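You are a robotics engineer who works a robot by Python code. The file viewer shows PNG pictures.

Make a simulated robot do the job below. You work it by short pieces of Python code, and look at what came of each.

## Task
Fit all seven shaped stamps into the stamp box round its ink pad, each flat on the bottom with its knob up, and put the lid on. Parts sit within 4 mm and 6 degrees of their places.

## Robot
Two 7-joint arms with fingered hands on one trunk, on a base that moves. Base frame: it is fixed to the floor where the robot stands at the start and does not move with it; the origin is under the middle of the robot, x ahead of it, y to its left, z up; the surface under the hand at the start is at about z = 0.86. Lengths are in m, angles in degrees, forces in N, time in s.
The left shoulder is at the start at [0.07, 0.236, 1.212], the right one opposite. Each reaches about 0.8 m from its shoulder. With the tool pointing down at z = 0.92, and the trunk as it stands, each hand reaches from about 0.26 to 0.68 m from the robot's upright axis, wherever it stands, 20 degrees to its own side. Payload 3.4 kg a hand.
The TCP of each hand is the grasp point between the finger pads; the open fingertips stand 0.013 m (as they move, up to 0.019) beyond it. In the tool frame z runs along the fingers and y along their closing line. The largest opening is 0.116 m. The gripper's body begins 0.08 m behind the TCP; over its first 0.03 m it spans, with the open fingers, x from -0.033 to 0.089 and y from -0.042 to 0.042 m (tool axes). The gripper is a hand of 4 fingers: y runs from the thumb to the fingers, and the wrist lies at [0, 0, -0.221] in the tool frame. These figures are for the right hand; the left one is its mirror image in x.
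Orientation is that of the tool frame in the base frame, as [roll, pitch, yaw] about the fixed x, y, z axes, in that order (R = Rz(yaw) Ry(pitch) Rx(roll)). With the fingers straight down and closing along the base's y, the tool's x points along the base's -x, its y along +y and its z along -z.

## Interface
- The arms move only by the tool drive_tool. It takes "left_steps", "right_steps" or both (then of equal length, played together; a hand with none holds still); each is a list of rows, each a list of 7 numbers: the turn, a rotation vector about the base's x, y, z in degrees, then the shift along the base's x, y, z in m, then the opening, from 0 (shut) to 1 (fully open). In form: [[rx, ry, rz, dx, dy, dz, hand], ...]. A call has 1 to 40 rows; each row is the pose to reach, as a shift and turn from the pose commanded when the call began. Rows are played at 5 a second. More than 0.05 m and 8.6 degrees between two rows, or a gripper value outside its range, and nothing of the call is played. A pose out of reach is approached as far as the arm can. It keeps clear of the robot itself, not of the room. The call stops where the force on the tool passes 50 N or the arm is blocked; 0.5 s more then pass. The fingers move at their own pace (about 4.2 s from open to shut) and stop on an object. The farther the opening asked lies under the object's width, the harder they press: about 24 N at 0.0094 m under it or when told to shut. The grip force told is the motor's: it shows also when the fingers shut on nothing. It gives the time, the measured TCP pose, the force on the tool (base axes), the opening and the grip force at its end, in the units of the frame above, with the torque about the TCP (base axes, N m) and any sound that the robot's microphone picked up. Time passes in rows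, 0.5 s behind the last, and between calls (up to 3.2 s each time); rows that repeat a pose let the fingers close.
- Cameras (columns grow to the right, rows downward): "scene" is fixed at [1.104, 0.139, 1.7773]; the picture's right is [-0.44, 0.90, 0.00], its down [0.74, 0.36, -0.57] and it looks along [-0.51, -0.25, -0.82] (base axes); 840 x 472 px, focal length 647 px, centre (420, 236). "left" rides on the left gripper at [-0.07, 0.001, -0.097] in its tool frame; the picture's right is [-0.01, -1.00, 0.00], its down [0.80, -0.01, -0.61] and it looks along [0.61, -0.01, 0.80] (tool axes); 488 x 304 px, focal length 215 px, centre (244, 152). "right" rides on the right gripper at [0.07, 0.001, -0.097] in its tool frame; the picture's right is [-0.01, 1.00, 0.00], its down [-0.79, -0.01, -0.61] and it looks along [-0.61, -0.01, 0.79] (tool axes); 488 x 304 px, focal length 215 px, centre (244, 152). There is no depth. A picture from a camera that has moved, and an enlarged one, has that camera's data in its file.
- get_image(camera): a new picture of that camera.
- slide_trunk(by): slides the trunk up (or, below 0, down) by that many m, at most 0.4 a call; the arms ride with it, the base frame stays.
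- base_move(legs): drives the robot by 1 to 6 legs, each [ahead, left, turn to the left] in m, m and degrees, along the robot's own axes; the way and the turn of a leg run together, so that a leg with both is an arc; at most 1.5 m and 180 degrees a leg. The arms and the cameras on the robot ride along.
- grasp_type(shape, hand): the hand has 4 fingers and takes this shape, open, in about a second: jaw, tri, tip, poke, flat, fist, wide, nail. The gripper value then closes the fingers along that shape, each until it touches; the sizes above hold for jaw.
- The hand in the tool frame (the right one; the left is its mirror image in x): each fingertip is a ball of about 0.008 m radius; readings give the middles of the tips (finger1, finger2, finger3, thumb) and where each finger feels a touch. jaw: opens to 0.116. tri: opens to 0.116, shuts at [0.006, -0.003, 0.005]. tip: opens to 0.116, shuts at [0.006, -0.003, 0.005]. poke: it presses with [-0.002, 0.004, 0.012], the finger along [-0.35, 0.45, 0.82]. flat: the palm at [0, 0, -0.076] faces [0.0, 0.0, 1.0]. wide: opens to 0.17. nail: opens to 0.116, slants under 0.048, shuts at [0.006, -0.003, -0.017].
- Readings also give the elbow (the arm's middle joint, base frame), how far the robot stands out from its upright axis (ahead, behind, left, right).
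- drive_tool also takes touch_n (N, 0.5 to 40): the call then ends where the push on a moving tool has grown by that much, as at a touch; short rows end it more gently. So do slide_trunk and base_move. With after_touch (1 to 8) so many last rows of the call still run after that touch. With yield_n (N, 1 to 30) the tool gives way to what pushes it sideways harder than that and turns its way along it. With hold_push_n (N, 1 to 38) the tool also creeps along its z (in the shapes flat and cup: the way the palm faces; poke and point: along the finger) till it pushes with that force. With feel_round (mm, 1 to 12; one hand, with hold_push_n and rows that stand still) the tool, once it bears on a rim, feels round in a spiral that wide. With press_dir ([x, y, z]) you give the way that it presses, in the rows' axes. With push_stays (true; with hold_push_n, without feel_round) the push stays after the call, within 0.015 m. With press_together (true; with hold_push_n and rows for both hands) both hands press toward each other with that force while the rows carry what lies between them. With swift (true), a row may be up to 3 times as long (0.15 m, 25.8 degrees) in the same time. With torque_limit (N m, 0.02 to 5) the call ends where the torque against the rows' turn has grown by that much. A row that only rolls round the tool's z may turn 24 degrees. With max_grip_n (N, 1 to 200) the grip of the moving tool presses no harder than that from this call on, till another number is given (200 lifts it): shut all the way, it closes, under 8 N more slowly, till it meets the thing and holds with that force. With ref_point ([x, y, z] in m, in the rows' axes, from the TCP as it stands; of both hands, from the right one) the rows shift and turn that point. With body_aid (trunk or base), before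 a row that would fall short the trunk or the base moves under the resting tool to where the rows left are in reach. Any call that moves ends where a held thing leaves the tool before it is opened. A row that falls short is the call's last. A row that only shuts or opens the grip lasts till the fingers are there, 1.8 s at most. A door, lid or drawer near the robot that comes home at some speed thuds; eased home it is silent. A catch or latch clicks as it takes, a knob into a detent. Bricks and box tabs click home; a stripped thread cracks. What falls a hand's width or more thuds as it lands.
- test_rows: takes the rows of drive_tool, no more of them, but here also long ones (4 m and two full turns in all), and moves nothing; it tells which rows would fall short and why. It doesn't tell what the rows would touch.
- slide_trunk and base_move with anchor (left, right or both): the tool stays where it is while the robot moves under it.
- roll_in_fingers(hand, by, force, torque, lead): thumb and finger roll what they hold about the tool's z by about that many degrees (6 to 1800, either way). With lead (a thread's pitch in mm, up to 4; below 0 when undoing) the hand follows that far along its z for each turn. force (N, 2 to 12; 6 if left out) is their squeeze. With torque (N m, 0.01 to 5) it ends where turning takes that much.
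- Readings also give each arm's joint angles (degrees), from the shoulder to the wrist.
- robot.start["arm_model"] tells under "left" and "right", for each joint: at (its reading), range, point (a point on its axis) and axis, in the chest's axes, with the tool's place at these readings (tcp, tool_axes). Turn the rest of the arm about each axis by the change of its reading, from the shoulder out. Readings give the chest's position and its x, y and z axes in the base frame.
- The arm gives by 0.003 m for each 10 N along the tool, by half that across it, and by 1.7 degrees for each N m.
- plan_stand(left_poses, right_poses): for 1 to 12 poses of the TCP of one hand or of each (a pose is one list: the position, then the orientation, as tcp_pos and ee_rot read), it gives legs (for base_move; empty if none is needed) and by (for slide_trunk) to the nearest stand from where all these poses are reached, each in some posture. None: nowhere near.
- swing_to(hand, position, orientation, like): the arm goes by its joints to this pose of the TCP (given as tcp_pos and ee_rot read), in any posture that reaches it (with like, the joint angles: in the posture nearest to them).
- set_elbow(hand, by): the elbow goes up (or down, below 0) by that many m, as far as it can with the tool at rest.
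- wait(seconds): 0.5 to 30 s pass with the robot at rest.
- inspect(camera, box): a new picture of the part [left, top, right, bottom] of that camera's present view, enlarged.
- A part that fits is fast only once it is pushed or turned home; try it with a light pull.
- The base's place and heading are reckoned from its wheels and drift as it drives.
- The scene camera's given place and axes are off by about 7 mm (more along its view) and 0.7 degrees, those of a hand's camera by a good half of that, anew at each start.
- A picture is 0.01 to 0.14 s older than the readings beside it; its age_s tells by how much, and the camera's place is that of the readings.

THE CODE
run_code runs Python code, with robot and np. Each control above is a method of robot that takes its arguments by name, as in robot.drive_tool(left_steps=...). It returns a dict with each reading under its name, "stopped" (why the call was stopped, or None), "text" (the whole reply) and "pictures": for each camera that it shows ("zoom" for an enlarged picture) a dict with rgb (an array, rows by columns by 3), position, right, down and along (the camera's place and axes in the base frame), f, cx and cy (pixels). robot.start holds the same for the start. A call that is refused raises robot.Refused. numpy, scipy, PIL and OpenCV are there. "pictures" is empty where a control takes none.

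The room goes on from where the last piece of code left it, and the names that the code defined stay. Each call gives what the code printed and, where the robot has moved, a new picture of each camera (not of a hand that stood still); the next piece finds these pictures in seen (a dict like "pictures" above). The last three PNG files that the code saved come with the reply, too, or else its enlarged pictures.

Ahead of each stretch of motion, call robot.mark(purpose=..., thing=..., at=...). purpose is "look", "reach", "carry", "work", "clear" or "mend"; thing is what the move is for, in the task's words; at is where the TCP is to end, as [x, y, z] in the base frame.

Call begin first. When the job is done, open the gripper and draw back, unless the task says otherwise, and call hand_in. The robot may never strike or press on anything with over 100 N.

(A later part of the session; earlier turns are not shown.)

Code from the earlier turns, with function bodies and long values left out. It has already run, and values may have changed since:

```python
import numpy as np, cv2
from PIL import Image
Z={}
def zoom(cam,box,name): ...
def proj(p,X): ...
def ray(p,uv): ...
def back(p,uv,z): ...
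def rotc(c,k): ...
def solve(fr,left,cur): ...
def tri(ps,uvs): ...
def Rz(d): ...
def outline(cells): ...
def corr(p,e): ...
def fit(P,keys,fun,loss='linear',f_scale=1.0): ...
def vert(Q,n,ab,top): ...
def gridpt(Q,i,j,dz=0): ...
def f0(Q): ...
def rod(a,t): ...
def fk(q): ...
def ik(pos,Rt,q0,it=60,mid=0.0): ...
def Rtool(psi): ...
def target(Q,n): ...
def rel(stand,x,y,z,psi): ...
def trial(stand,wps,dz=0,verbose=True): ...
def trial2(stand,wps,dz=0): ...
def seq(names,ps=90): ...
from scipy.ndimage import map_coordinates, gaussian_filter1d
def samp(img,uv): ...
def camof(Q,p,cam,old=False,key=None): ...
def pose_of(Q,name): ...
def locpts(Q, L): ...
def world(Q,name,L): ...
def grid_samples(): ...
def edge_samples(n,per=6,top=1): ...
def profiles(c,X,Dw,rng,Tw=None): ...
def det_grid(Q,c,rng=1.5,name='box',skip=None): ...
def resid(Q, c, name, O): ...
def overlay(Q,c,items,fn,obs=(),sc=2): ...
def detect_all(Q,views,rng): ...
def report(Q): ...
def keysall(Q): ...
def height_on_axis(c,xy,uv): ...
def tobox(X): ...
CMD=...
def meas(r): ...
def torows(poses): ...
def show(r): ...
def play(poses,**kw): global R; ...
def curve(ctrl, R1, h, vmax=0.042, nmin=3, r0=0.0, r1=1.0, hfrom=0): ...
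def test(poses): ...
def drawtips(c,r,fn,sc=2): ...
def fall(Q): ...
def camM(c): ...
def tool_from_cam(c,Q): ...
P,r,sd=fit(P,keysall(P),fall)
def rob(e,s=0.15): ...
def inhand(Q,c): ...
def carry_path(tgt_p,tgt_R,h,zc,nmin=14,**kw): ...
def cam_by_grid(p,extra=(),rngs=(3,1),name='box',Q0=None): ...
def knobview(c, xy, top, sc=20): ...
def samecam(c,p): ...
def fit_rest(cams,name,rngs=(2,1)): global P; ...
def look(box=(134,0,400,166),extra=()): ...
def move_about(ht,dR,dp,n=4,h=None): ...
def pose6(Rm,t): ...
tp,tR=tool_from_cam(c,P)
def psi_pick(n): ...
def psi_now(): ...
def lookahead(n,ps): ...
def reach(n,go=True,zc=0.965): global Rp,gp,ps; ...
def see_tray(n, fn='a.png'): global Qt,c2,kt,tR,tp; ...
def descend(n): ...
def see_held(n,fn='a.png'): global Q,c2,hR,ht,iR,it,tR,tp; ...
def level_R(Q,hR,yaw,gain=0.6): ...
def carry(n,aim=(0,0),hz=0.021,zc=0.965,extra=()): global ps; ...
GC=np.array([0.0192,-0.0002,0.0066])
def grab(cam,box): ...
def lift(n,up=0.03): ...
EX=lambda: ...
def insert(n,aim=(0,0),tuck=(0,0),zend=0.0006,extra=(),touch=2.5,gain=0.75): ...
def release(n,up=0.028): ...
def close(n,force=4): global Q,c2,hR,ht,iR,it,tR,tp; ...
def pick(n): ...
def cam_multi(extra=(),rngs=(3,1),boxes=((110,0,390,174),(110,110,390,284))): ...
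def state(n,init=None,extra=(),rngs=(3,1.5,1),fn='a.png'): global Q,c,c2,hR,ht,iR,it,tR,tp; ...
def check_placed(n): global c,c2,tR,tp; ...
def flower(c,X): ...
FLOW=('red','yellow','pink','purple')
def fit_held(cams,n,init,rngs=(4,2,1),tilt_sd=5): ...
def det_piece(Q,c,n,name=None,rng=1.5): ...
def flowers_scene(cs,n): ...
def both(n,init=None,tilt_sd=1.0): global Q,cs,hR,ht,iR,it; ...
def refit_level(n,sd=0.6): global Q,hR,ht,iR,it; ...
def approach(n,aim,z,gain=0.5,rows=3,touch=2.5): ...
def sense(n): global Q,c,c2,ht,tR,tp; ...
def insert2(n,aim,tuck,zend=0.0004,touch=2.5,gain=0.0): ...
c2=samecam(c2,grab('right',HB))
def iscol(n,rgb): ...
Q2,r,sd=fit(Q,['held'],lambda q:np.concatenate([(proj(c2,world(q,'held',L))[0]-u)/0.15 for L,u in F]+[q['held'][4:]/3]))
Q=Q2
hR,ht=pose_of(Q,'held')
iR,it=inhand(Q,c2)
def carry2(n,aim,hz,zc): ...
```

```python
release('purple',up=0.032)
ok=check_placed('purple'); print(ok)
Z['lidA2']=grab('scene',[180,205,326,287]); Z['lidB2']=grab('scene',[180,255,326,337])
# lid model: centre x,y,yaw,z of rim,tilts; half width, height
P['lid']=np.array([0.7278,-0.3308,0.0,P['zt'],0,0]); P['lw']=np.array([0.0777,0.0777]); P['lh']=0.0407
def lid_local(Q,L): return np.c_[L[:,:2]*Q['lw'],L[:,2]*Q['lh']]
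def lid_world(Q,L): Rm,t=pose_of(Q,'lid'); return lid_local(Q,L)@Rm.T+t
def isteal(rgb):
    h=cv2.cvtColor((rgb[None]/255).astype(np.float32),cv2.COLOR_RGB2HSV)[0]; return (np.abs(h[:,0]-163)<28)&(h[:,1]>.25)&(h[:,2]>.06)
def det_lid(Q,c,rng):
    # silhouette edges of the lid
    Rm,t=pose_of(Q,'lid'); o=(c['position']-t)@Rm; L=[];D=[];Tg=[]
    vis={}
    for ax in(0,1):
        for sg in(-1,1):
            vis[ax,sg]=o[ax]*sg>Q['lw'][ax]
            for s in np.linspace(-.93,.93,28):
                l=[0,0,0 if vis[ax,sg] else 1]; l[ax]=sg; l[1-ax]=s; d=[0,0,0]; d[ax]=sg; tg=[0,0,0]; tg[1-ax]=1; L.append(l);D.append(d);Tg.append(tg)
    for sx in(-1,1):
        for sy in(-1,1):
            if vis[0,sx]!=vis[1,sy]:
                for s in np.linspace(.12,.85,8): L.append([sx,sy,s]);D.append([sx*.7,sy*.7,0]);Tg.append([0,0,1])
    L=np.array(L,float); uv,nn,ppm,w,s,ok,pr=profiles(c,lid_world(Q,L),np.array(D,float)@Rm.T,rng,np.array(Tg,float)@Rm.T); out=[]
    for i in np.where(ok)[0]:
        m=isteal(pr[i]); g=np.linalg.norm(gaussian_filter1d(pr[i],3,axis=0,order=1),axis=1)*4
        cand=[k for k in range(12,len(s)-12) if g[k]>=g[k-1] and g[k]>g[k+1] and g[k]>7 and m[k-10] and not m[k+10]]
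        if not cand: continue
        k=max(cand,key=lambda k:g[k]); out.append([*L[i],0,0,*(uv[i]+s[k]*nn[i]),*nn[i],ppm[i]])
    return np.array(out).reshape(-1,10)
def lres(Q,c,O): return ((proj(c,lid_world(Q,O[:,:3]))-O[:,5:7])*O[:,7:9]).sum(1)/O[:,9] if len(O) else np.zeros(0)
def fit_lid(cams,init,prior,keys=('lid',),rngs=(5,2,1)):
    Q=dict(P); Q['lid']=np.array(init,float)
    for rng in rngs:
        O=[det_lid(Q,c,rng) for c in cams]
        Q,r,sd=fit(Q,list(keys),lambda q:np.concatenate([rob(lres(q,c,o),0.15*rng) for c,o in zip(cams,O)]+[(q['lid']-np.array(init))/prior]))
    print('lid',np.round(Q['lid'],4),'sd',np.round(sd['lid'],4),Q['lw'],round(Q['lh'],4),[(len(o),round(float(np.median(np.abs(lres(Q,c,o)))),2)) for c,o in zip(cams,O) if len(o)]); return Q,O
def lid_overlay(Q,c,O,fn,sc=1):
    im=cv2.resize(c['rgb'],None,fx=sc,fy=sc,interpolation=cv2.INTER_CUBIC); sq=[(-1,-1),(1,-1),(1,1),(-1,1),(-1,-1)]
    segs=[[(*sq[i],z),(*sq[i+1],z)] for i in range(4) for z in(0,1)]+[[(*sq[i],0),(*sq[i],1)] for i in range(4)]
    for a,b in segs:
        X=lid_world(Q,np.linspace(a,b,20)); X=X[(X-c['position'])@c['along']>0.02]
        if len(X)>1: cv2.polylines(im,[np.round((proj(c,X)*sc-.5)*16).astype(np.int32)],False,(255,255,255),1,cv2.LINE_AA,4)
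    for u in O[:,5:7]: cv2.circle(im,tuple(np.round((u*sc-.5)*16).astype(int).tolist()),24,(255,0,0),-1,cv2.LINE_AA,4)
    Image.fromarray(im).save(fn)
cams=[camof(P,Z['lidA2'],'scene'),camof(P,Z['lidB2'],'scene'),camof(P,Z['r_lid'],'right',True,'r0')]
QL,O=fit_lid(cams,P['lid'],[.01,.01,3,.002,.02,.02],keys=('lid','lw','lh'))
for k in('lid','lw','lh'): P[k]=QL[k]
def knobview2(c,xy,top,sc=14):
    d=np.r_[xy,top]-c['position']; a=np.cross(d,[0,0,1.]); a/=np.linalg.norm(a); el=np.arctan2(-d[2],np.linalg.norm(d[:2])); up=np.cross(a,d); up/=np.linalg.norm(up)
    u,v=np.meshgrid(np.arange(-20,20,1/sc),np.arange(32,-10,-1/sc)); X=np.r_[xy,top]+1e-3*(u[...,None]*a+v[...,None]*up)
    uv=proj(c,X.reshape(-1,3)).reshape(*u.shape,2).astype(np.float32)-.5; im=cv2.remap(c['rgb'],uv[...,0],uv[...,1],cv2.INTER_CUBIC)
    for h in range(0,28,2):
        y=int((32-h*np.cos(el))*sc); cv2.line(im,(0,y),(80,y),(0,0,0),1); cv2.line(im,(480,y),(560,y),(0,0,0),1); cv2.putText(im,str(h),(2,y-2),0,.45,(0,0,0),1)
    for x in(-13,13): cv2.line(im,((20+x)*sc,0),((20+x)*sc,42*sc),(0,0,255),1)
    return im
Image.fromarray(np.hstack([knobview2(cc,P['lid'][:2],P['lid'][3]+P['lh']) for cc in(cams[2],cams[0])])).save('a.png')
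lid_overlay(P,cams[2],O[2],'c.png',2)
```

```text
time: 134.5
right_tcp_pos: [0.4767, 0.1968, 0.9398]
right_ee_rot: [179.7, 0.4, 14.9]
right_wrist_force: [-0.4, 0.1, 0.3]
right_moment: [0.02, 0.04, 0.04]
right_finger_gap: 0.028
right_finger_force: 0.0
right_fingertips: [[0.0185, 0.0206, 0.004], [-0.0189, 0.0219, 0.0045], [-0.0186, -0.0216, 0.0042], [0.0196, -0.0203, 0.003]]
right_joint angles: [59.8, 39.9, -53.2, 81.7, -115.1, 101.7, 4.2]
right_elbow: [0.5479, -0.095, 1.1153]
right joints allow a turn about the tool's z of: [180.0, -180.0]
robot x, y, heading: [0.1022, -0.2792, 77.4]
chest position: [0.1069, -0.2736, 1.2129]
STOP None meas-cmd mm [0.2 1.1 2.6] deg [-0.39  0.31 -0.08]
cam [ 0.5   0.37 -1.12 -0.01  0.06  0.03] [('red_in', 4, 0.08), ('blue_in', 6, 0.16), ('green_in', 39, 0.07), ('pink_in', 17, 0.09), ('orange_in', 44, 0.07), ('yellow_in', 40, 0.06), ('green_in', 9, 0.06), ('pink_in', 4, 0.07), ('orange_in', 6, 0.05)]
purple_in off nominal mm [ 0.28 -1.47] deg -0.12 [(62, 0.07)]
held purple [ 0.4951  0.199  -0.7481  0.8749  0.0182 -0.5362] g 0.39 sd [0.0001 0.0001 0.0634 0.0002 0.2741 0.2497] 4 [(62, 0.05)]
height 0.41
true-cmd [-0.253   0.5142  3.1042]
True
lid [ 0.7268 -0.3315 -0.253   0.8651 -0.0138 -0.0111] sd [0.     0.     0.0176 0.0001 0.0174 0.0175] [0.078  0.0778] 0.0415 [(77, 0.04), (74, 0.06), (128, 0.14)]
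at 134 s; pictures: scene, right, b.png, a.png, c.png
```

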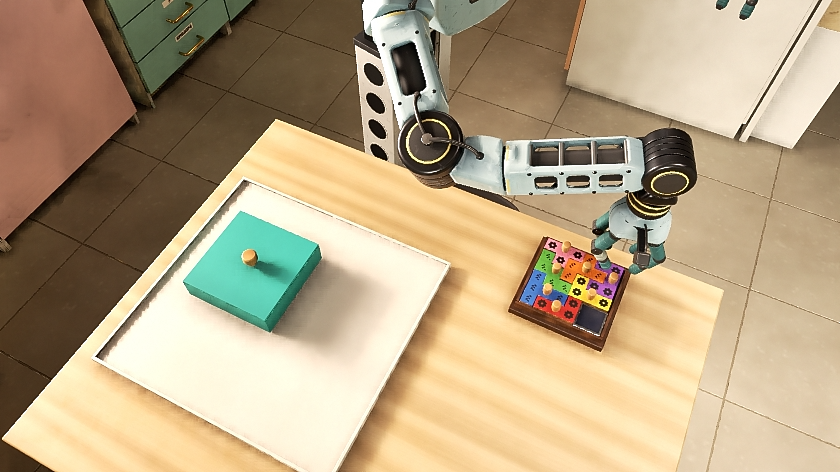

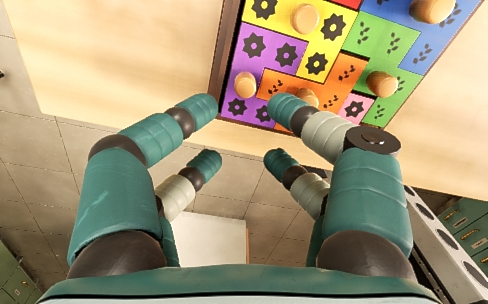

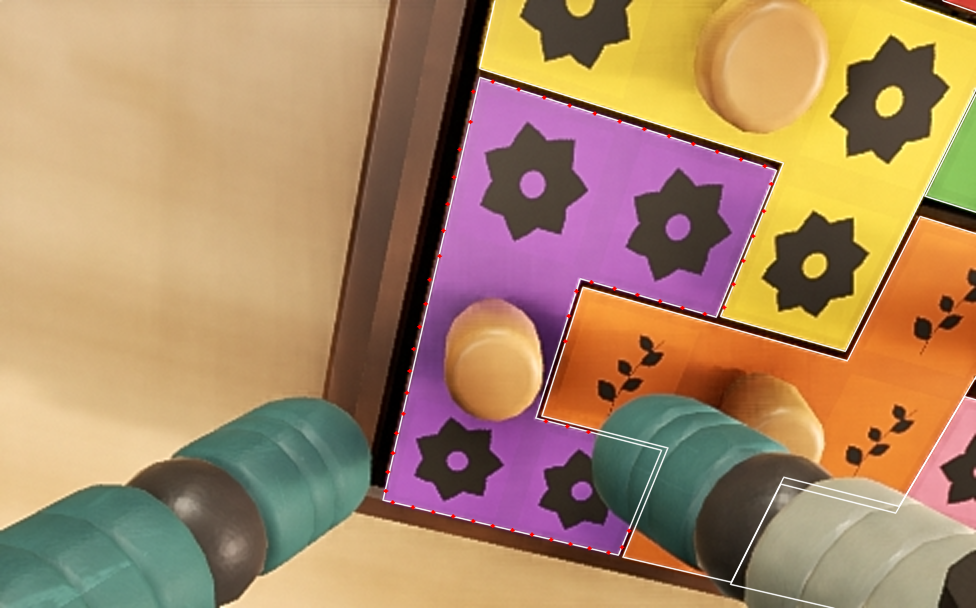

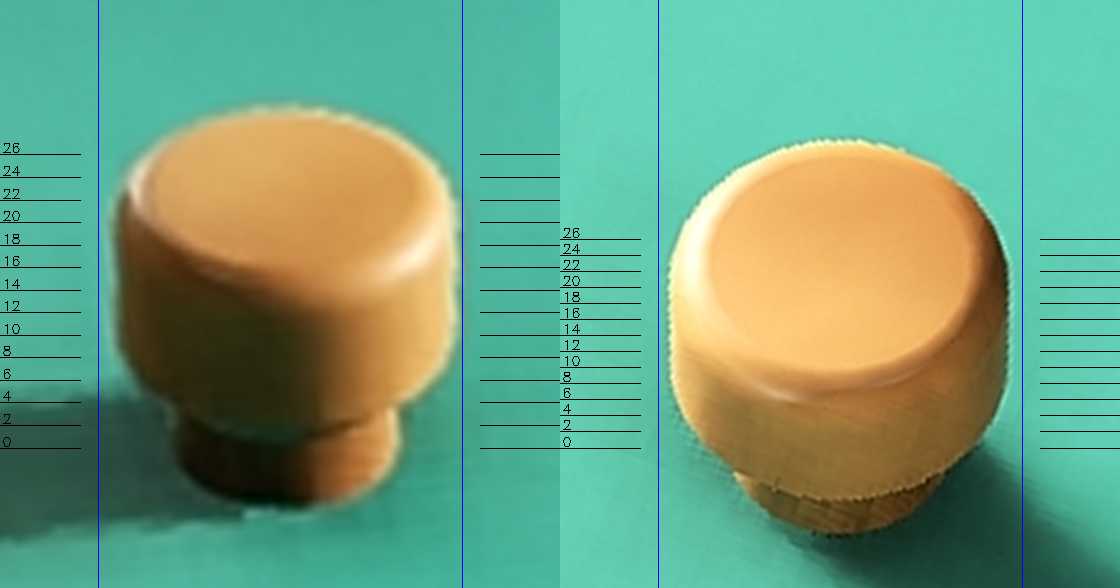

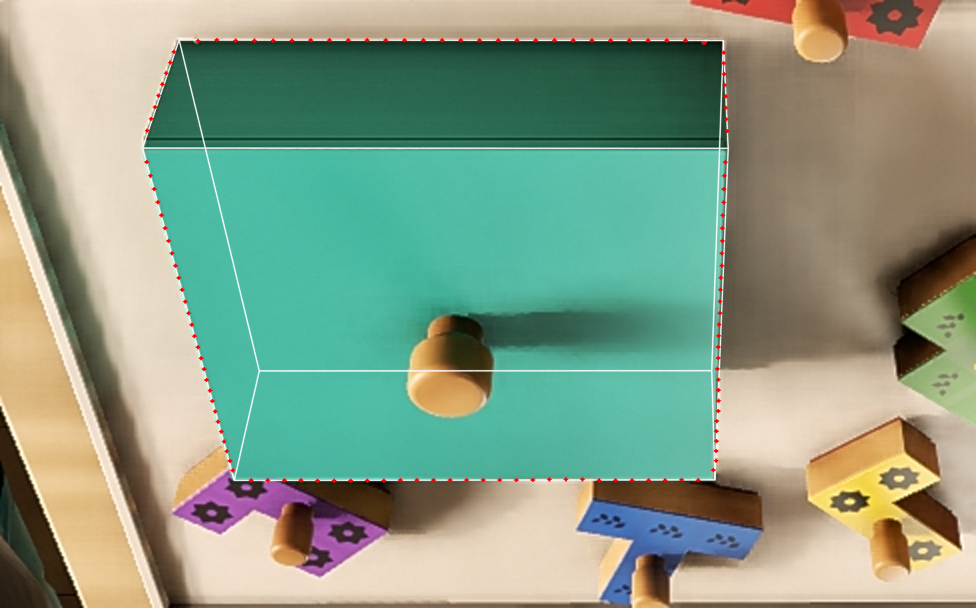

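```python
LGH=0.013
Rp=Rtool(180); gp=np.r_[P['lid'][:2],P['lid'][3]+P['lh']+LGH]-Rp@GC; hov=gp+[0,0,0.023]
a=np.r_[CMD['p'][:2],0.995]; b=np.r_[hov[:2],0.995]
ps=curve([a,b,b,hov],Rp,0.32,vmax=0.047,nmin=12,r0=0.05,r1=0.85)
q=np.r_[P['box'][:2],P['zf']+P['lh']+LGH]-Rp@GC
if test(ps+[(gp,Rp,.2),(gp+[0,0,.07],Rp,.2),(q+[0,0,.06],Rp,.2),(q,Rp,.2)]):
    robot.mark(purpose='reach',thing='lid',at=gp.tolist()); play(ps)
def see_lid(init,prior,scene=False):
    global c2,tp,tR,QL,lR,lt,kt
    c2=camof(P,robot.get_image(camera='right')['pictures']['right'],'right'); tp,tR=tool_from_cam(c2,P)
    cams=[samecam(c2,grab('right',b)) for b in((20,0,260,150),(228,0,468,150),(124,100,364,250))]
    QL,O=fit_lid(cams,init(tp,tR) if callable(init) else init,prior); lR,lt=pose_of(QL,'lid'); kt=(lt+lR@[0,0,P['lh']+LGH]-tp)@tR
    print('knob in tool',np.round(kt*1e3,2),'true-cmd',np.round((tp-CMD['p'])*1e3,1)); lid_overlay(QL,c2,np.zeros((0,10)),'a.png',2)
see_lid(P['lid'],[.005,.005,3,.003,.1,.1])
cs=camof(P,grab('scene',[505,232,637,354]),'scene'); Z['full']=cs; Image.fromarray(cs['rgb']).save('b.png')
for n in FLOW: flowers_scene(cs,n)
for n in ['blue','green','orange']: fit_rest([cs],n+'_in',rngs=(1,))
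```

```text
TEST 25 right hand would fall short: row 17, 18, 19, 23, 24 (row 17: joint 2 at its end (1 is at the shoulder); short by 0.008 m and 0.0 degrees; another posture of the arm reaches the last pose; with body_aid the robot looks for a place from which the rows are in reach)
lid [ 0.7268 -0.3315 -0.253   0.8651 -0.0138 -0.0111] sd [0.005 0.005 3.    0.003 0.1   0.1  ] [0.078  0.0778] 0.0415 []
knob in tool [109.19 574.48  21.36] true-cmd [-0.8  1.   2. ]
red (0, -1) [[ 56.0148 -32.1116  16.18  ]]
red (0, 1) [[56.0206 11.8641 16.18  ]]
red (-1, 1) [[34.0733 11.8563 16.18  ]]
yellow (1, 0) [[11.4129 53.834  16.18  ]]
yellow (-1, 0) [[11.4727  9.831  16.18  ]]
yellow (-1, 1) [[-10.5682   9.7254  16.18  ]]
pink (0, -1) [[-55.5612 -55.6713  16.18  ]]
pink (0, 1) [[-55.429  -11.6215  16.18  ]]
pink (1, 0) [[-33.5871 -33.6366  16.18  ]]
purple (-1, 0) [[-54.7934  53.4332  16.18  ]]
purple (1, 0) [[-10.7973  53.3851  16.18  ]]
purple (1, -1) [[-10.8221  31.4935  16.18  ]]
blue_in off nominal mm [ 1.07 -0.11] deg 0.08 [(63, 0.09)]
green_in off nominal mm [ 1.84 -0.73] deg 0.02 [(63, 0.06)]
orange_in off nominal mm [ 0.07 -1.59] deg 0.05 [(64, 0.08)]
at 134 s; pictures: scene, a.png, b.png
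```

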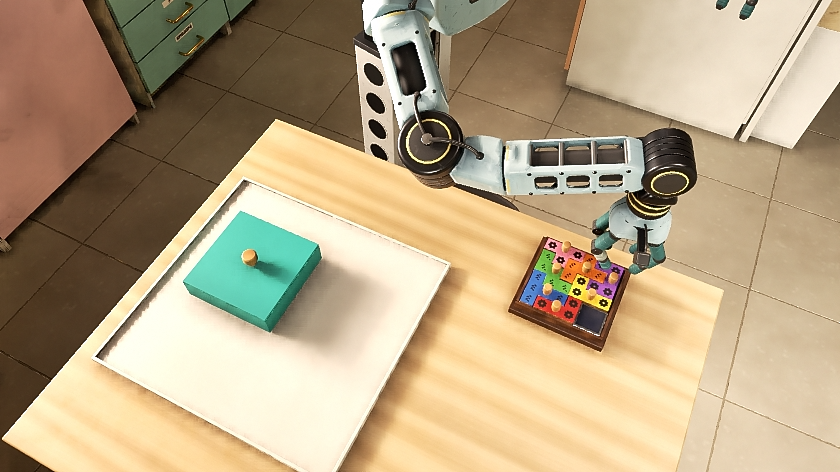

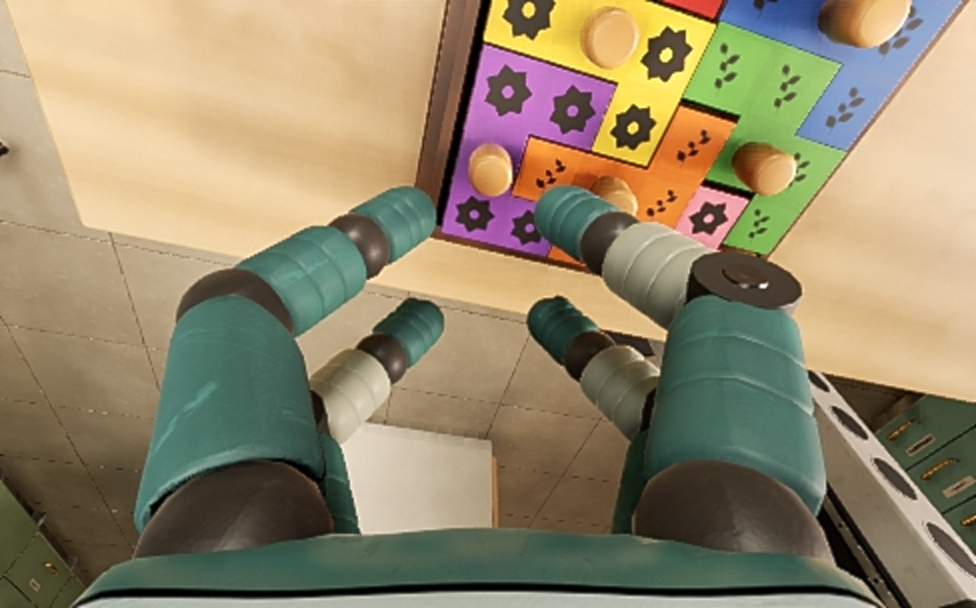

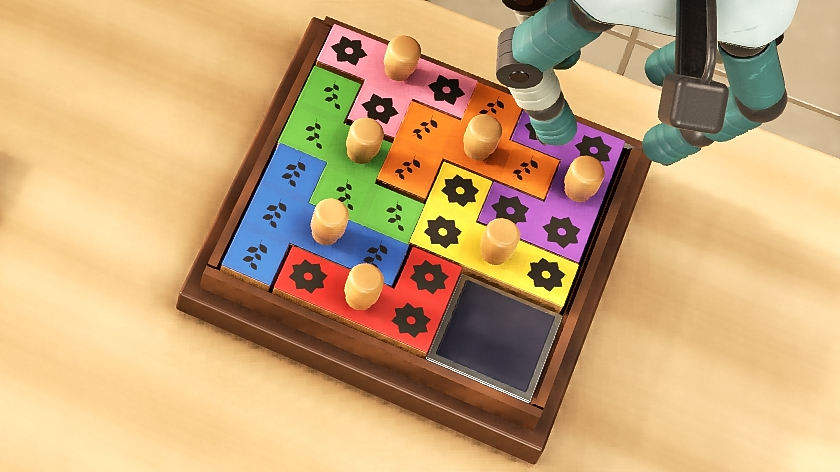

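```python
def lid_plan(psi,zc=0.985):
    Rp=Rtool(psi); gp=np.r_[P['lid'][:2],P['lid'][3]+P['lh']+LGH]-Rp@GC-[0,0,0.002]; hov=gp+[0,0,0.024]
    a=np.r_[CMD['p'][:2],zc]; b=np.r_[hov[:2],zc]
    ps=curve([a,b,b,hov],Rp,0.32,vmax=0.047,nmin=12,r0=0.03,r1=0.9)
    q=np.r_[P['box'][:2],P['zf']+P['lh']+LGH]-Rp@GC
    print(psi); return ps,gp,Rp,test(ps+[(gp,Rp,.2),(gp+[0,0,.03],Rp,.2),(gp+[0,0.02,.055],Rp,.2),(q+[0,0,.055],Rp,.2),(q,Rp,.2)])
for psi in [150,135,120,90]: lid_plan(psi)
```

```text
150
TEST 25 every row is in reach
135
TEST 25 every row is in reach
120
TEST 25 every row is in reach
90
TEST 29 every row is in reach
at 134 s; pictures: scene
```

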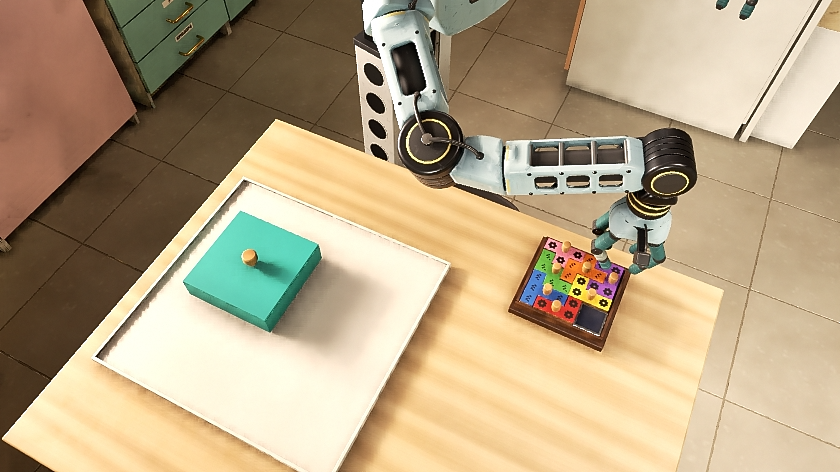

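```python
ps,gp,Rp,ok=lid_plan(120)
if ok:
    robot.mark(purpose='reach',thing='lid',at=gp.tolist()); play(ps)
    see_lid(P['lid'],[.005,.005,3,.003,.1,.1])
    cs=camof(P,grab('scene',[505,232,637,354]),'scene'); Z['full']=cs; Image.fromarray(cs['rgb']).save('b.png')
```

```text
120
TEST 25 every row is in reach
time: 138.9
right_tcp_pos: [0.7177, -0.3155, 0.9525]
right_ee_rot: [179.7, 0.3, -59.9]
right_wrist_force: [0.2, 1.2, 0.3]
right_moment: [0.01, 0.01, 0.02]
right_finger_gap: 0.0391
right_finger_force: 0.0
right_fingertips: [[0.0188, 0.0259, 0.0033], [-0.0192, 0.027, 0.0056], [-0.0193, -0.0272, 0.004], [0.0191, -0.0272, 0.0037]]
right_joint angles: [50.7, 143.0, -92.6, 111.7, -66.8, 55.0, 7.7]
right_elbow: [0.4991, -0.4534, 1.34]
right joints allow a turn about the tool's z of: [250.0, -180.0]
robot x, y, heading: [0.1022, -0.2792, 77.4]
chest position: [0.1071, -0.2762, 1.2139]
STOP None meas-cmd mm [ 0.7 -0.5  4.4] deg [0.11 0.41 0.1 ]
lid [ 0.7278 -0.3312 -0.3138  0.8645 -0.086  -0.0516] sd [0.     0.0001 0.0463 0.0001 0.0694 0.0727] [0.078  0.0778] 0.0415 [(17, 0.06), (17, 0.03), (22, 0.13)]
knob in tool [17.9  -1.47 32.59] true-cmd [ 0.7 -1.4  3.5]
at 139 s; pictures: scene, right, a.png, b.png
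```

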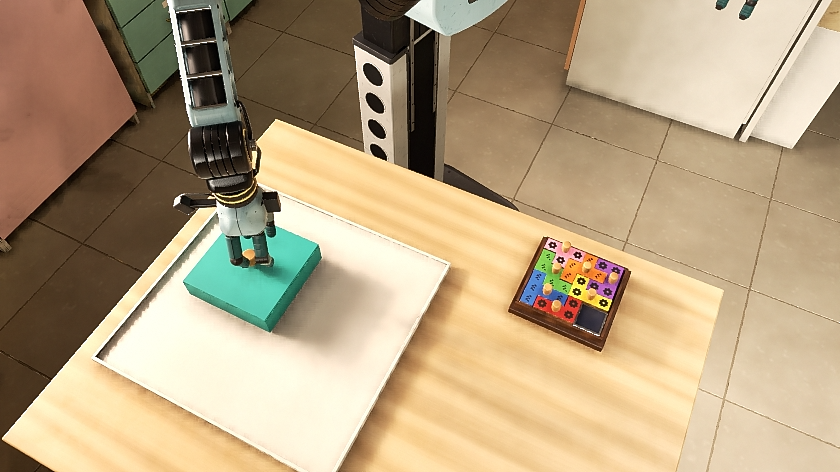

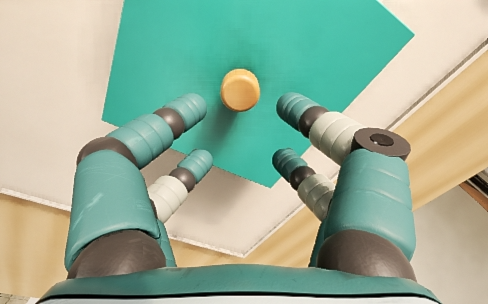

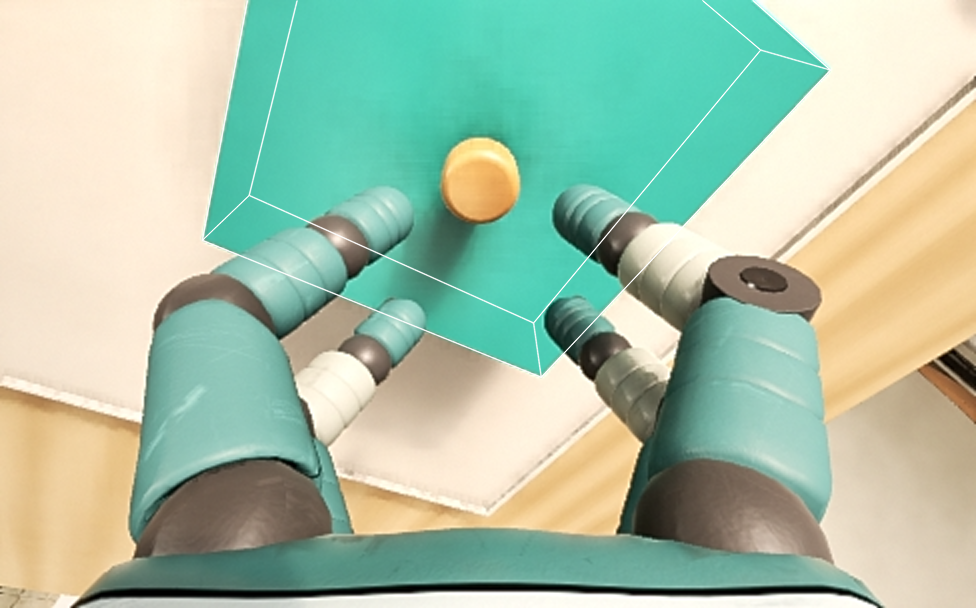

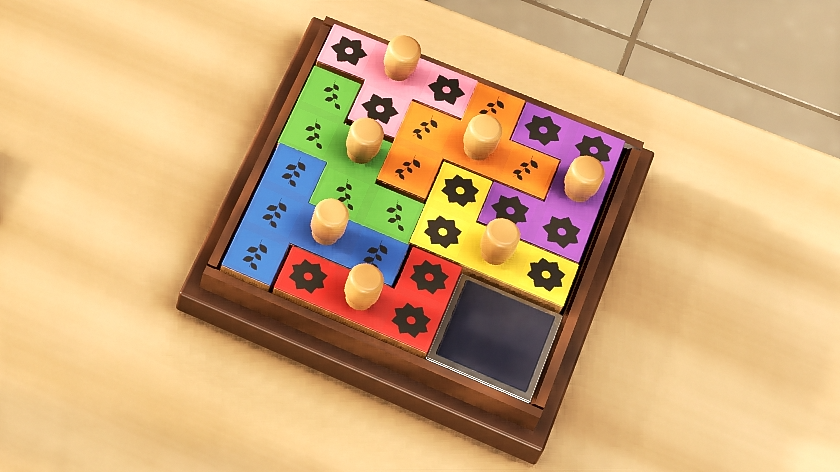

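```python
GC=np.array([0.0192,0.0003,0.0064])
d=tR@(kt-GC); p0=CMD['p']
play([(p0+d*[min(1,s*2.5),min(1,s*2.5),s],CMD['R'],0.28) for s in (.12,.4,.72,.93,1)])
see_lid(P['lid'],[.005,.005,3,.003,.1,.1])
if np.linalg.norm(kt-GC)<0.0025:
    d=tR@(kt-GC); p1=CMD['p']+(d if np.linalg.norm(d)>0.0008 else 0)
    play([(p1,CMD['R'],0.0)]*4,max_grip_n=7)
    see_lid(P['lid'],[.005,.005,3,.003,2,2])
```

```text
time: 140.3
right_tcp_pos: [0.719, -0.3132, 0.9236]
right_ee_rot: [179.7, 0.3, -59.9]
right_wrist_force: [-0.4, 0.2, -0.1]
right_moment: [0.01, -0.02, 0.01]
right_finger_gap: 0.0308
right_finger_force: 0.0
right_fingertips: [[0.0188, 0.0239, 0.0052], [-0.019, 0.024, 0.0049], [-0.019, -0.0234, 0.0056], [0.0191, -0.0246, 0.005]]
right_joint angles: [50.4, 139.2, -95.8, 110.3, -68.4, 51.1, 9.1]
right_elbow: [0.513, -0.4471, 1.3299]
right joints allow a turn about the tool's z of: [260.0, -180.0]
robot x, y, heading: [0.1022, -0.2792, 77.4]
chest position: [0.1071, -0.2761, 1.2139]
STOP None meas-cmd mm [ 1.2 -0.3  1.7] deg [0.11 0.41 0.1 ]
lid [ 0.7269 -0.3299 -0.177   0.8633 -0.0171 -0.0363] sd [0.     0.0001 0.0462 0.0001 0.0649 0.0695] [0.078  0.0778] 0.0415 [(16, 0.03), (15, 0.01), (24, 0.1)]
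knob in tool [19.43  1.74  6.48] true-cmd [0.8 0.8 2.3]
time: 141.6
right_tcp_pos: [0.7189, -0.3142, 0.9238]
right_ee_rot: [179.7, 0.3, -59.8]
right_wrist_force: [0.1, -0.2, 0.5]
right_mean force: [0.1, -0.25, 0.2]
right_moment: [0.0, -0.01, -0.02]
right_finger_gap: 0.0121
right_finger_force: 4.2
right_fingertips: [[0.0187, 0.0199, 0.0046], [-0.0193, 0.0088, 0.0043], [-0.0186, -0.0069, 0.005], [0.0189, -0.0185, 0.0049]]
right_touch: [[0.0178, 0.0128, 0.0059], -, -, [0.0183, -0.0108, 0.0059]]
right_joint angles: [50.4, 139.3, -96.0, 110.5, -68.5, 50.9, 9.0]
right_elbow: [0.5141, -0.4464, 1.3287]
right joints allow a turn about the tool's z of: [260.0, -180.0]
robot x, y, heading: [0.1022, -0.2792, 77.4]
chest position: [0.1071, -0.2761, 1.2139]
STOP None meas-cmd mm [ 2.2 -0.4  2. ] deg [0.11 0.41 0.2 ]
lid [ 0.7267 -0.3316 -0.2315  0.8651  0.0451  0.0941] sd [0.0001 0.0001 0.055  0.0001 0.0863 0.1037] [0.078  0.0778] 0.0415 [(17, 0.04), (15, 0.04), (20, 0.08)]
knob in tool [19.04  1.06  5.13] true-cmd [ 1.6 -0.8  2.9]
at 142 s; pictures: scene, right, a.png
```

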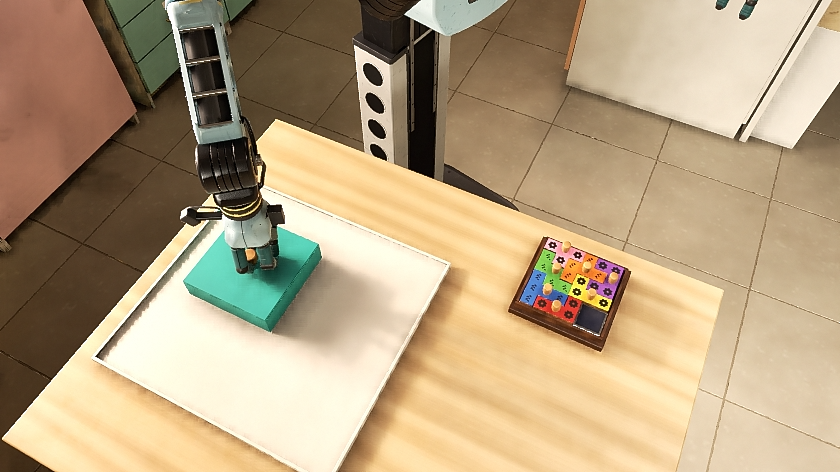

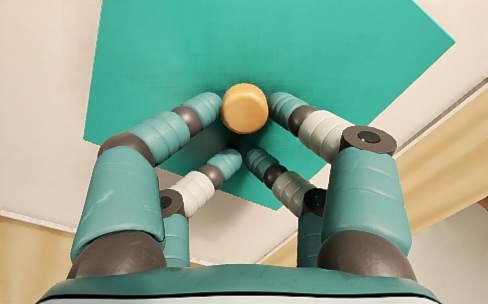

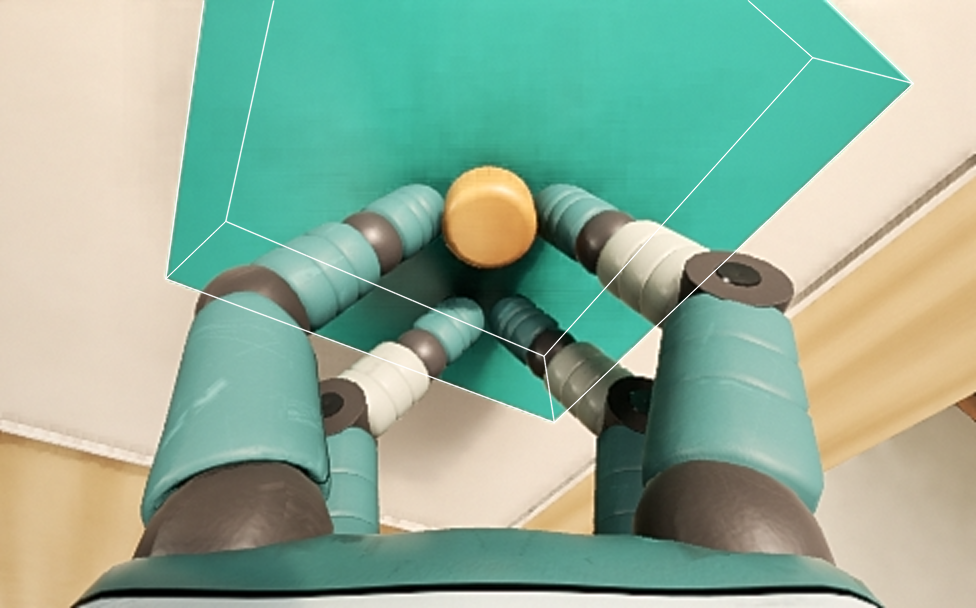

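```python
liR,lit=tR.T@lR,(lt-tp)@tR
q=np.r_[P['box'][:2],P['zf']]-CMD['R']@lit
robot.mark(purpose='carry',thing='lid',at=q.tolist())
p0=CMD['p']; play([(p0+[0,0,0.02*s],CMD['R'],0.0) for s in (0,.1,.35,.7,1)])
held_init=lambda tp,tR:pose6(tR@liR,tp+tR@lit)
see_lid(held_init,[.005,.005,3,.005,5,5])
```

```text
time: 143.1
right_tcp_pos: [0.7177, -0.3145, 0.945]
right_ee_rot: [179.7, 0.3, -59.9]
right_wrist_force: [0.5, -0.2, -1.1]
right_moment: [0.04, 0.02, -0.01]
right_finger_gap: 0.0124
right_finger_force: 7.0
right_fingertips: [[0.0185, 0.0191, 0.0054], [-0.0191, 0.0058, 0.0039], [-0.0191, -0.0065, 0.0047], [0.0191, -0.0155, 0.0048]]
right_touch: [[0.0196, 0.0136, 0.0048], -, -, [0.0175, -0.0105, 0.0042]]
right_joint angles: [49.9, 141.9, -93.2, 111.5, -66.9, 53.6, 8.2]
right_elbow: [0.5036, -0.4524, 1.3406]
right joints allow a turn about the tool's z of: [250.0, -180.0]
robot x, y, heading: [0.1022, -0.2792, 77.4]
chest position: [0.1071, -0.2762, 1.2139]
STOP None meas-cmd mm [ 1.  -0.7  3.2] deg [0.11 0.41 0.1 ]
lid [ 0.725  -0.3299  0.1598  0.8856  0.1981 -0.229 ] sd [0.0001 0.0001 0.058  0.0001 0.0913 0.0977] [0.078  0.0778] 0.0415 [(16, 0.05), (15, 0.05), (20, 0.11)]
knob in tool [19.02  1.36  5.11] true-cmd [-0.1  1.   3.4]
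at 143 s; pictures: scene, right, a.png
```

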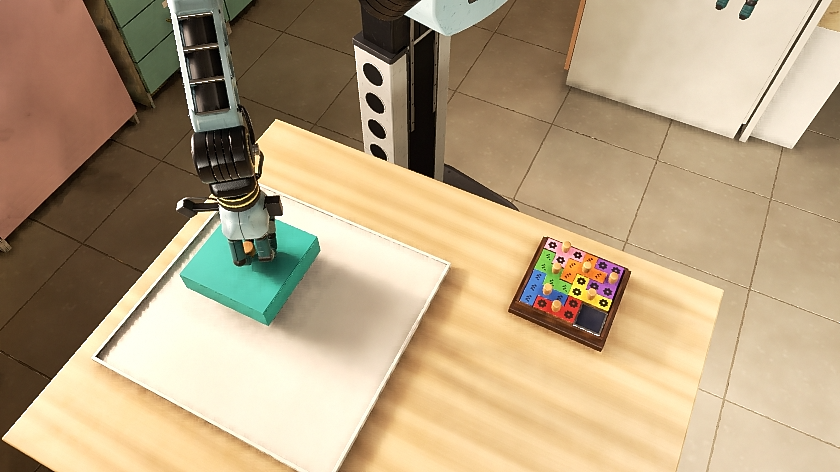

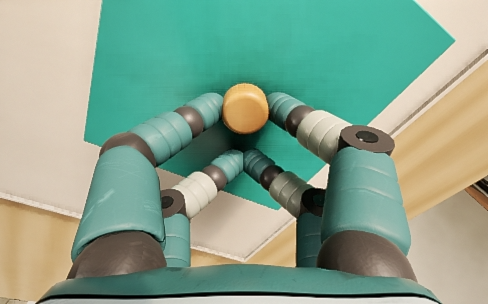

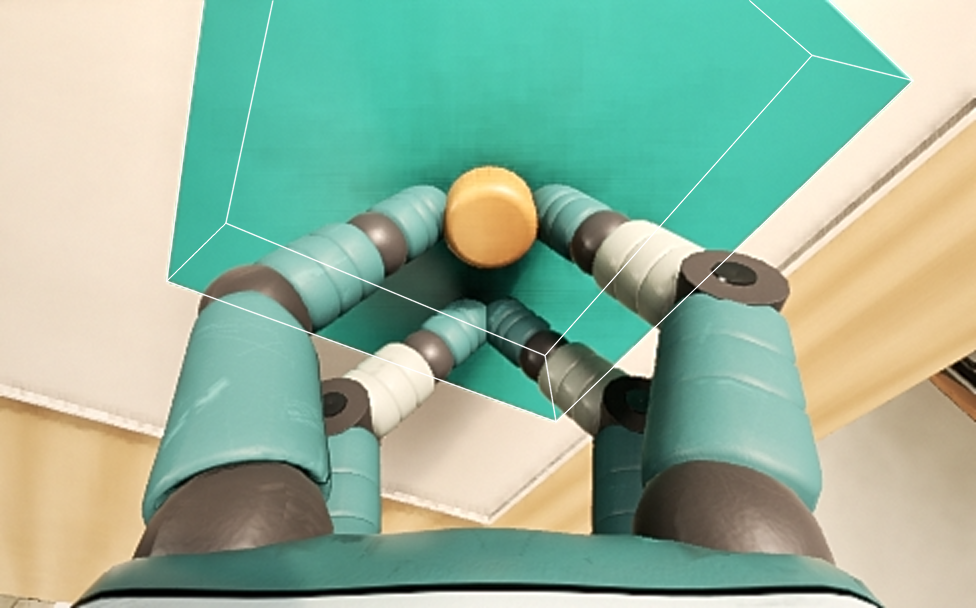

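```python
liR,lit=tR.T@lR,(lt-tp)@tR
R1=Rz(P['box'][2]-QL['lid'][2])@CMD['R']
tg=np.r_[P['box'][:2],P['zf']+0.023]-Rz(P['box'][2]-QL['lid'][2])@tR@lit-[0,0,0.003]
zc=0.992; a=np.r_[CMD['p'][:2]*0.9+tg[:2]*0.1,zc]; b=np.r_[tg[:2],zc]
ps=curve([a,a,b,b,b,b,tg],R1,0.0,nmin=22,r0=0.1,r1=0.8,vmax=0.042)
print(np.array([np.r_[p[0][:2]-tg[:2],p[0][2]-tg[2]+0.023] for p in ps]))
def lid_over_box():
    global QL,lR,lt,liR,lit,cs
    see_lid(held_init,[.005,.005,3,.005,5,5]); liR,lit=tR.T@lR,(lt-tp)@tR; h0=QL['lid'].copy()
    cams=[camof(P,grab('scene',b),'scene') for b in([495,195,655,285],[495,265,655,355])]
    QL,O=fit_lid(cams,h0,[.001,.001,.2,.001,.15,.15],rngs=(3,1.5,1)); lR,lt=pose_of(QL,'lid')
    print('hand',tobox(h0[[0,1,3]]),'scene',tobox(lt),'yaw',QL['lid'][2]-P['box'][2],'tilt',QL['lid'][4:])
    lid_overlay(QL,cams[1],O[1],'b.png')
if test(ps): play(ps); lid_over_box()
```

```text
[[ 0.1972 -0.474   0.0127]
 [ 0.1949 -0.4684  0.0184]
 [ 0.1907 -0.4584  0.027 ]
 [ 0.1843 -0.4428  0.0357]
 [ 0.1755 -0.4219  0.0425]
 [ 0.1649 -0.3964  0.0475]
 [ 0.1529 -0.3674  0.0511]
 [ 0.1395 -0.3354  0.0538]
 [ 0.1253 -0.3012  0.0558]
 [ 0.1105 -0.2655  0.0573]
 [ 0.0953 -0.229   0.0584]
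 [ 0.0801 -0.1926  0.0592]
 [ 0.0653 -0.1568  0.0597]
 [ 0.051  -0.1226  0.06  ]
 [ 0.0377 -0.0905  0.0602]
 [ 0.0255 -0.0612  0.06  ]
 [ 0.0147 -0.0354  0.0595]
 [ 0.0056 -0.0135  0.0579]
 [ 0.0002 -0.0004  0.0481]
 [ 0.     -0.      0.0342]
 [ 0.     -0.      0.0258]
 [ 0.      0.      0.023 ]]
TEST 22 every row is in reach
time: 148.0
right_tcp_pos: [0.5198, 0.1625, 0.956]
right_ee_rot: [179.6, 0.4, -60.7]
right_wrist_force: [-0.4, -0.9, -1.8]
right_moment: [-0.03, 0.02, -0.01]
right_finger_gap: 0.0124
right_finger_force: 7.4
right_fingertips: [[0.0185, 0.0191, 0.0054], [-0.0191, 0.0058, 0.0039], [-0.0191, -0.0065, 0.0047], [0.0191, -0.0155, 0.0048]]
right_touch: [[0.019, 0.013, 0.005], -, -, [0.0183, -0.0101, 0.0049]]
right_joint angles: [57.5, 50.1, -50.4, 88.7, -110.6, 101.9, 77.5]
right_elbow: [0.5814, -0.1363, 1.123]
right joints allow a turn about the tool's z of: [100.0, -250.0]
robot x, y, heading: [0.1022, -0.2792, 77.4]
chest position: [0.1061, -0.2743, 1.2125]
STOP None meas-cmd mm [1.1 0.4 1.8] deg [0.15 0.54 0.24]
lid [ 0.5252  0.1459 -0.6178  0.8964  0.315   0.0771] sd [0.0001 0.0001 0.0552 0.0001 0.0877 0.0962] [0.078  0.0778] 0.0415 [(16, 0.03), (15, 0.03), (20, 0.06)]
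knob in tool [19.13  1.48  5.13] true-cmd [-1.3  0.9  1.9]
lid [ 0.5283  0.145  -0.7819  0.898   0.1745 -0.0133] sd [0.0001 0.0001 0.0264 0.0002 0.0802 0.1308] [0.078  0.0778] 0.0415 [(42, 0.06), (74, 0.04)]
hand [[-1.6887  0.886  21.8831]] scene [[ 1.4556  0.0736 23.4592]] yaw 0.0008739162669991751 tilt [ 0.1745 -0.0133]
at 148 s; pictures: scene, right, a.png, b.png
```

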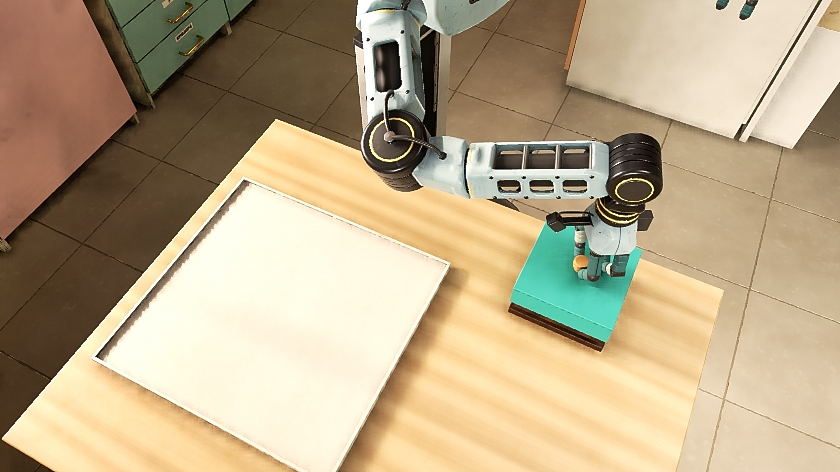

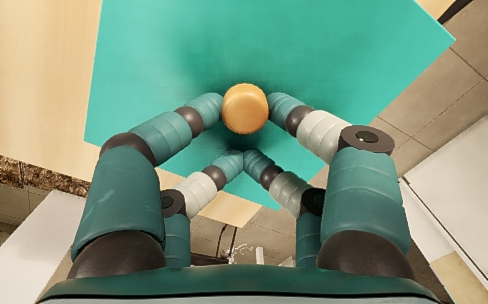

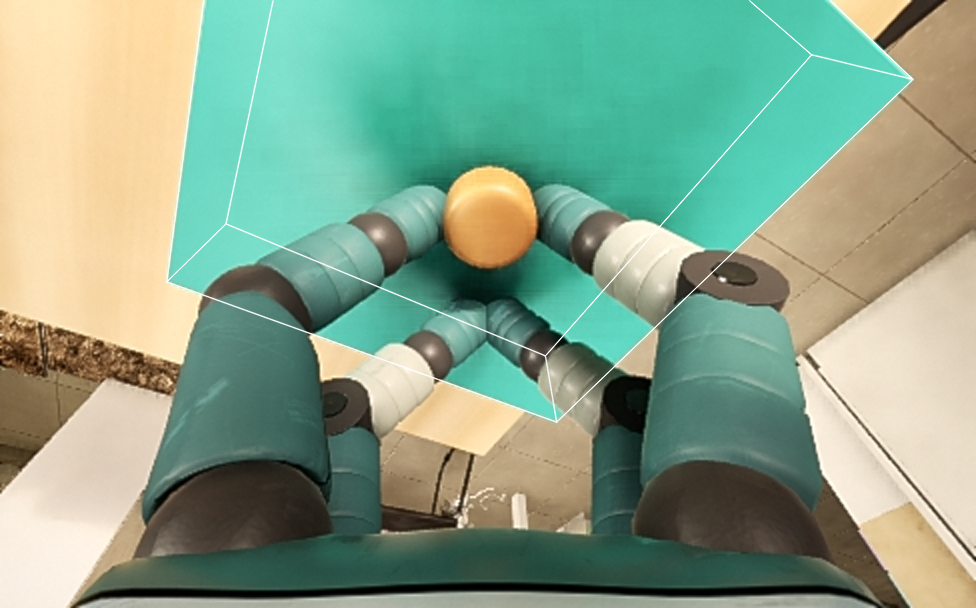

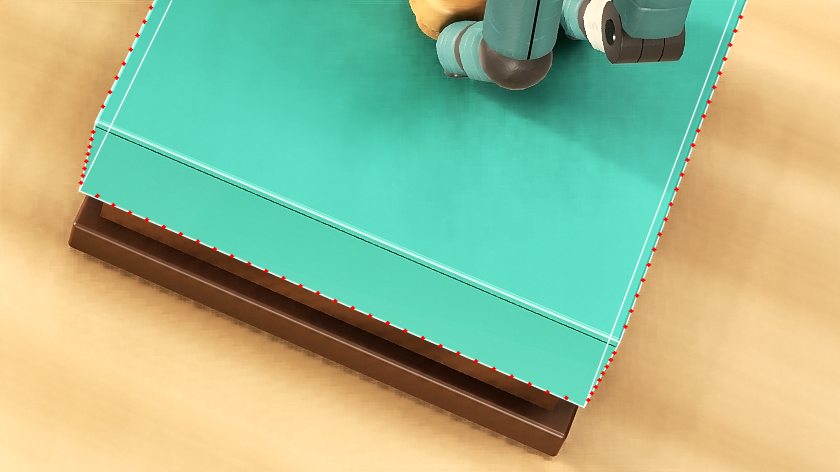

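```python
p0=CMD['p']+[-0.0004,0,0]
play([(p0+[0,0,(z-22.3)*1e-3],CMD['R'],0.0) for z in (20.5,17,13,9,5,1.8,-0.5,-2.2,-3.5)],touch_n=3.0)
lid_over_box()
```

```text
time: 150.2
right_tcp_pos: [0.5189, 0.1615, 0.9352]
right_ee_rot: [179.6, 0.3, -60.9]
right_wrist_force: [-0.2, 1.2, 1.3]
right_moment: [0.01, -0.03, 0.0]
right_finger_gap: 0.0119
right_finger_force: 6.9
right_fingertips: [[0.0191, 0.0175, 0.0051], [-0.0191, 0.0058, 0.0039], [-0.0191, -0.0065, 0.0047], [0.019, -0.0165, 0.005]]
right_touch: [[0.0189, 0.0134, 0.0052], -, -, [0.0179, -0.0114, 0.0055]]
right_joint angles: [55.4, 50.2, -51.2, 88.4, -111.6, 99.2, 77.3]
right_elbow: [0.5775, -0.1378, 1.1201]
right joints allow a turn about the tool's z of: [100.0, -250.0]
robot x, y, heading: [0.1022, -0.2791, 77.4]
chest position: [0.1058, -0.2742, 1.2124]
stopped in row 9 (right hand): the force on the tool changed by as much as was asked; the commanded pose now lies on the row's line, as far along as the tool got
STOP stopped in row 9 (right hand): the force on the tool changed by as much as was asked; the commanded pose now lies on the row's line, as far along as the tool got meas-cmd mm [ 0.6 -0.6  6.8] deg [0.07 0.5  0.04]
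lid [ 0.5266  0.1456 -0.7945  0.8751  0.1065  0.0182] sd [0.0001 0.0001 0.0553 0.0001 0.0857 0.091 ] [0.078  0.0778] 0.0415 [(17, 0.03), (15, 0.03), (20, 0.02)]
knob in tool [18.84  0.82  5.05] true-cmd [0.  0.3 6.3]
lid [ 0.5285  0.1443 -0.7648  0.8764 -0.0579 -0.1499] sd [0.0001 0.0001 0.0253 0.0002 0.079  0.1041] [0.078  0.0778] 0.0415 [(35, 0.06), (79, 0.04)]
hand [[-0.2751  0.6547  0.5913]] scene [[ 1.6391 -0.6429  1.9157]] yaw 0.01805164621436539 tilt [-0.0579 -0.1499]
at 150 s; pictures: scene, right, a.png, b.png
```

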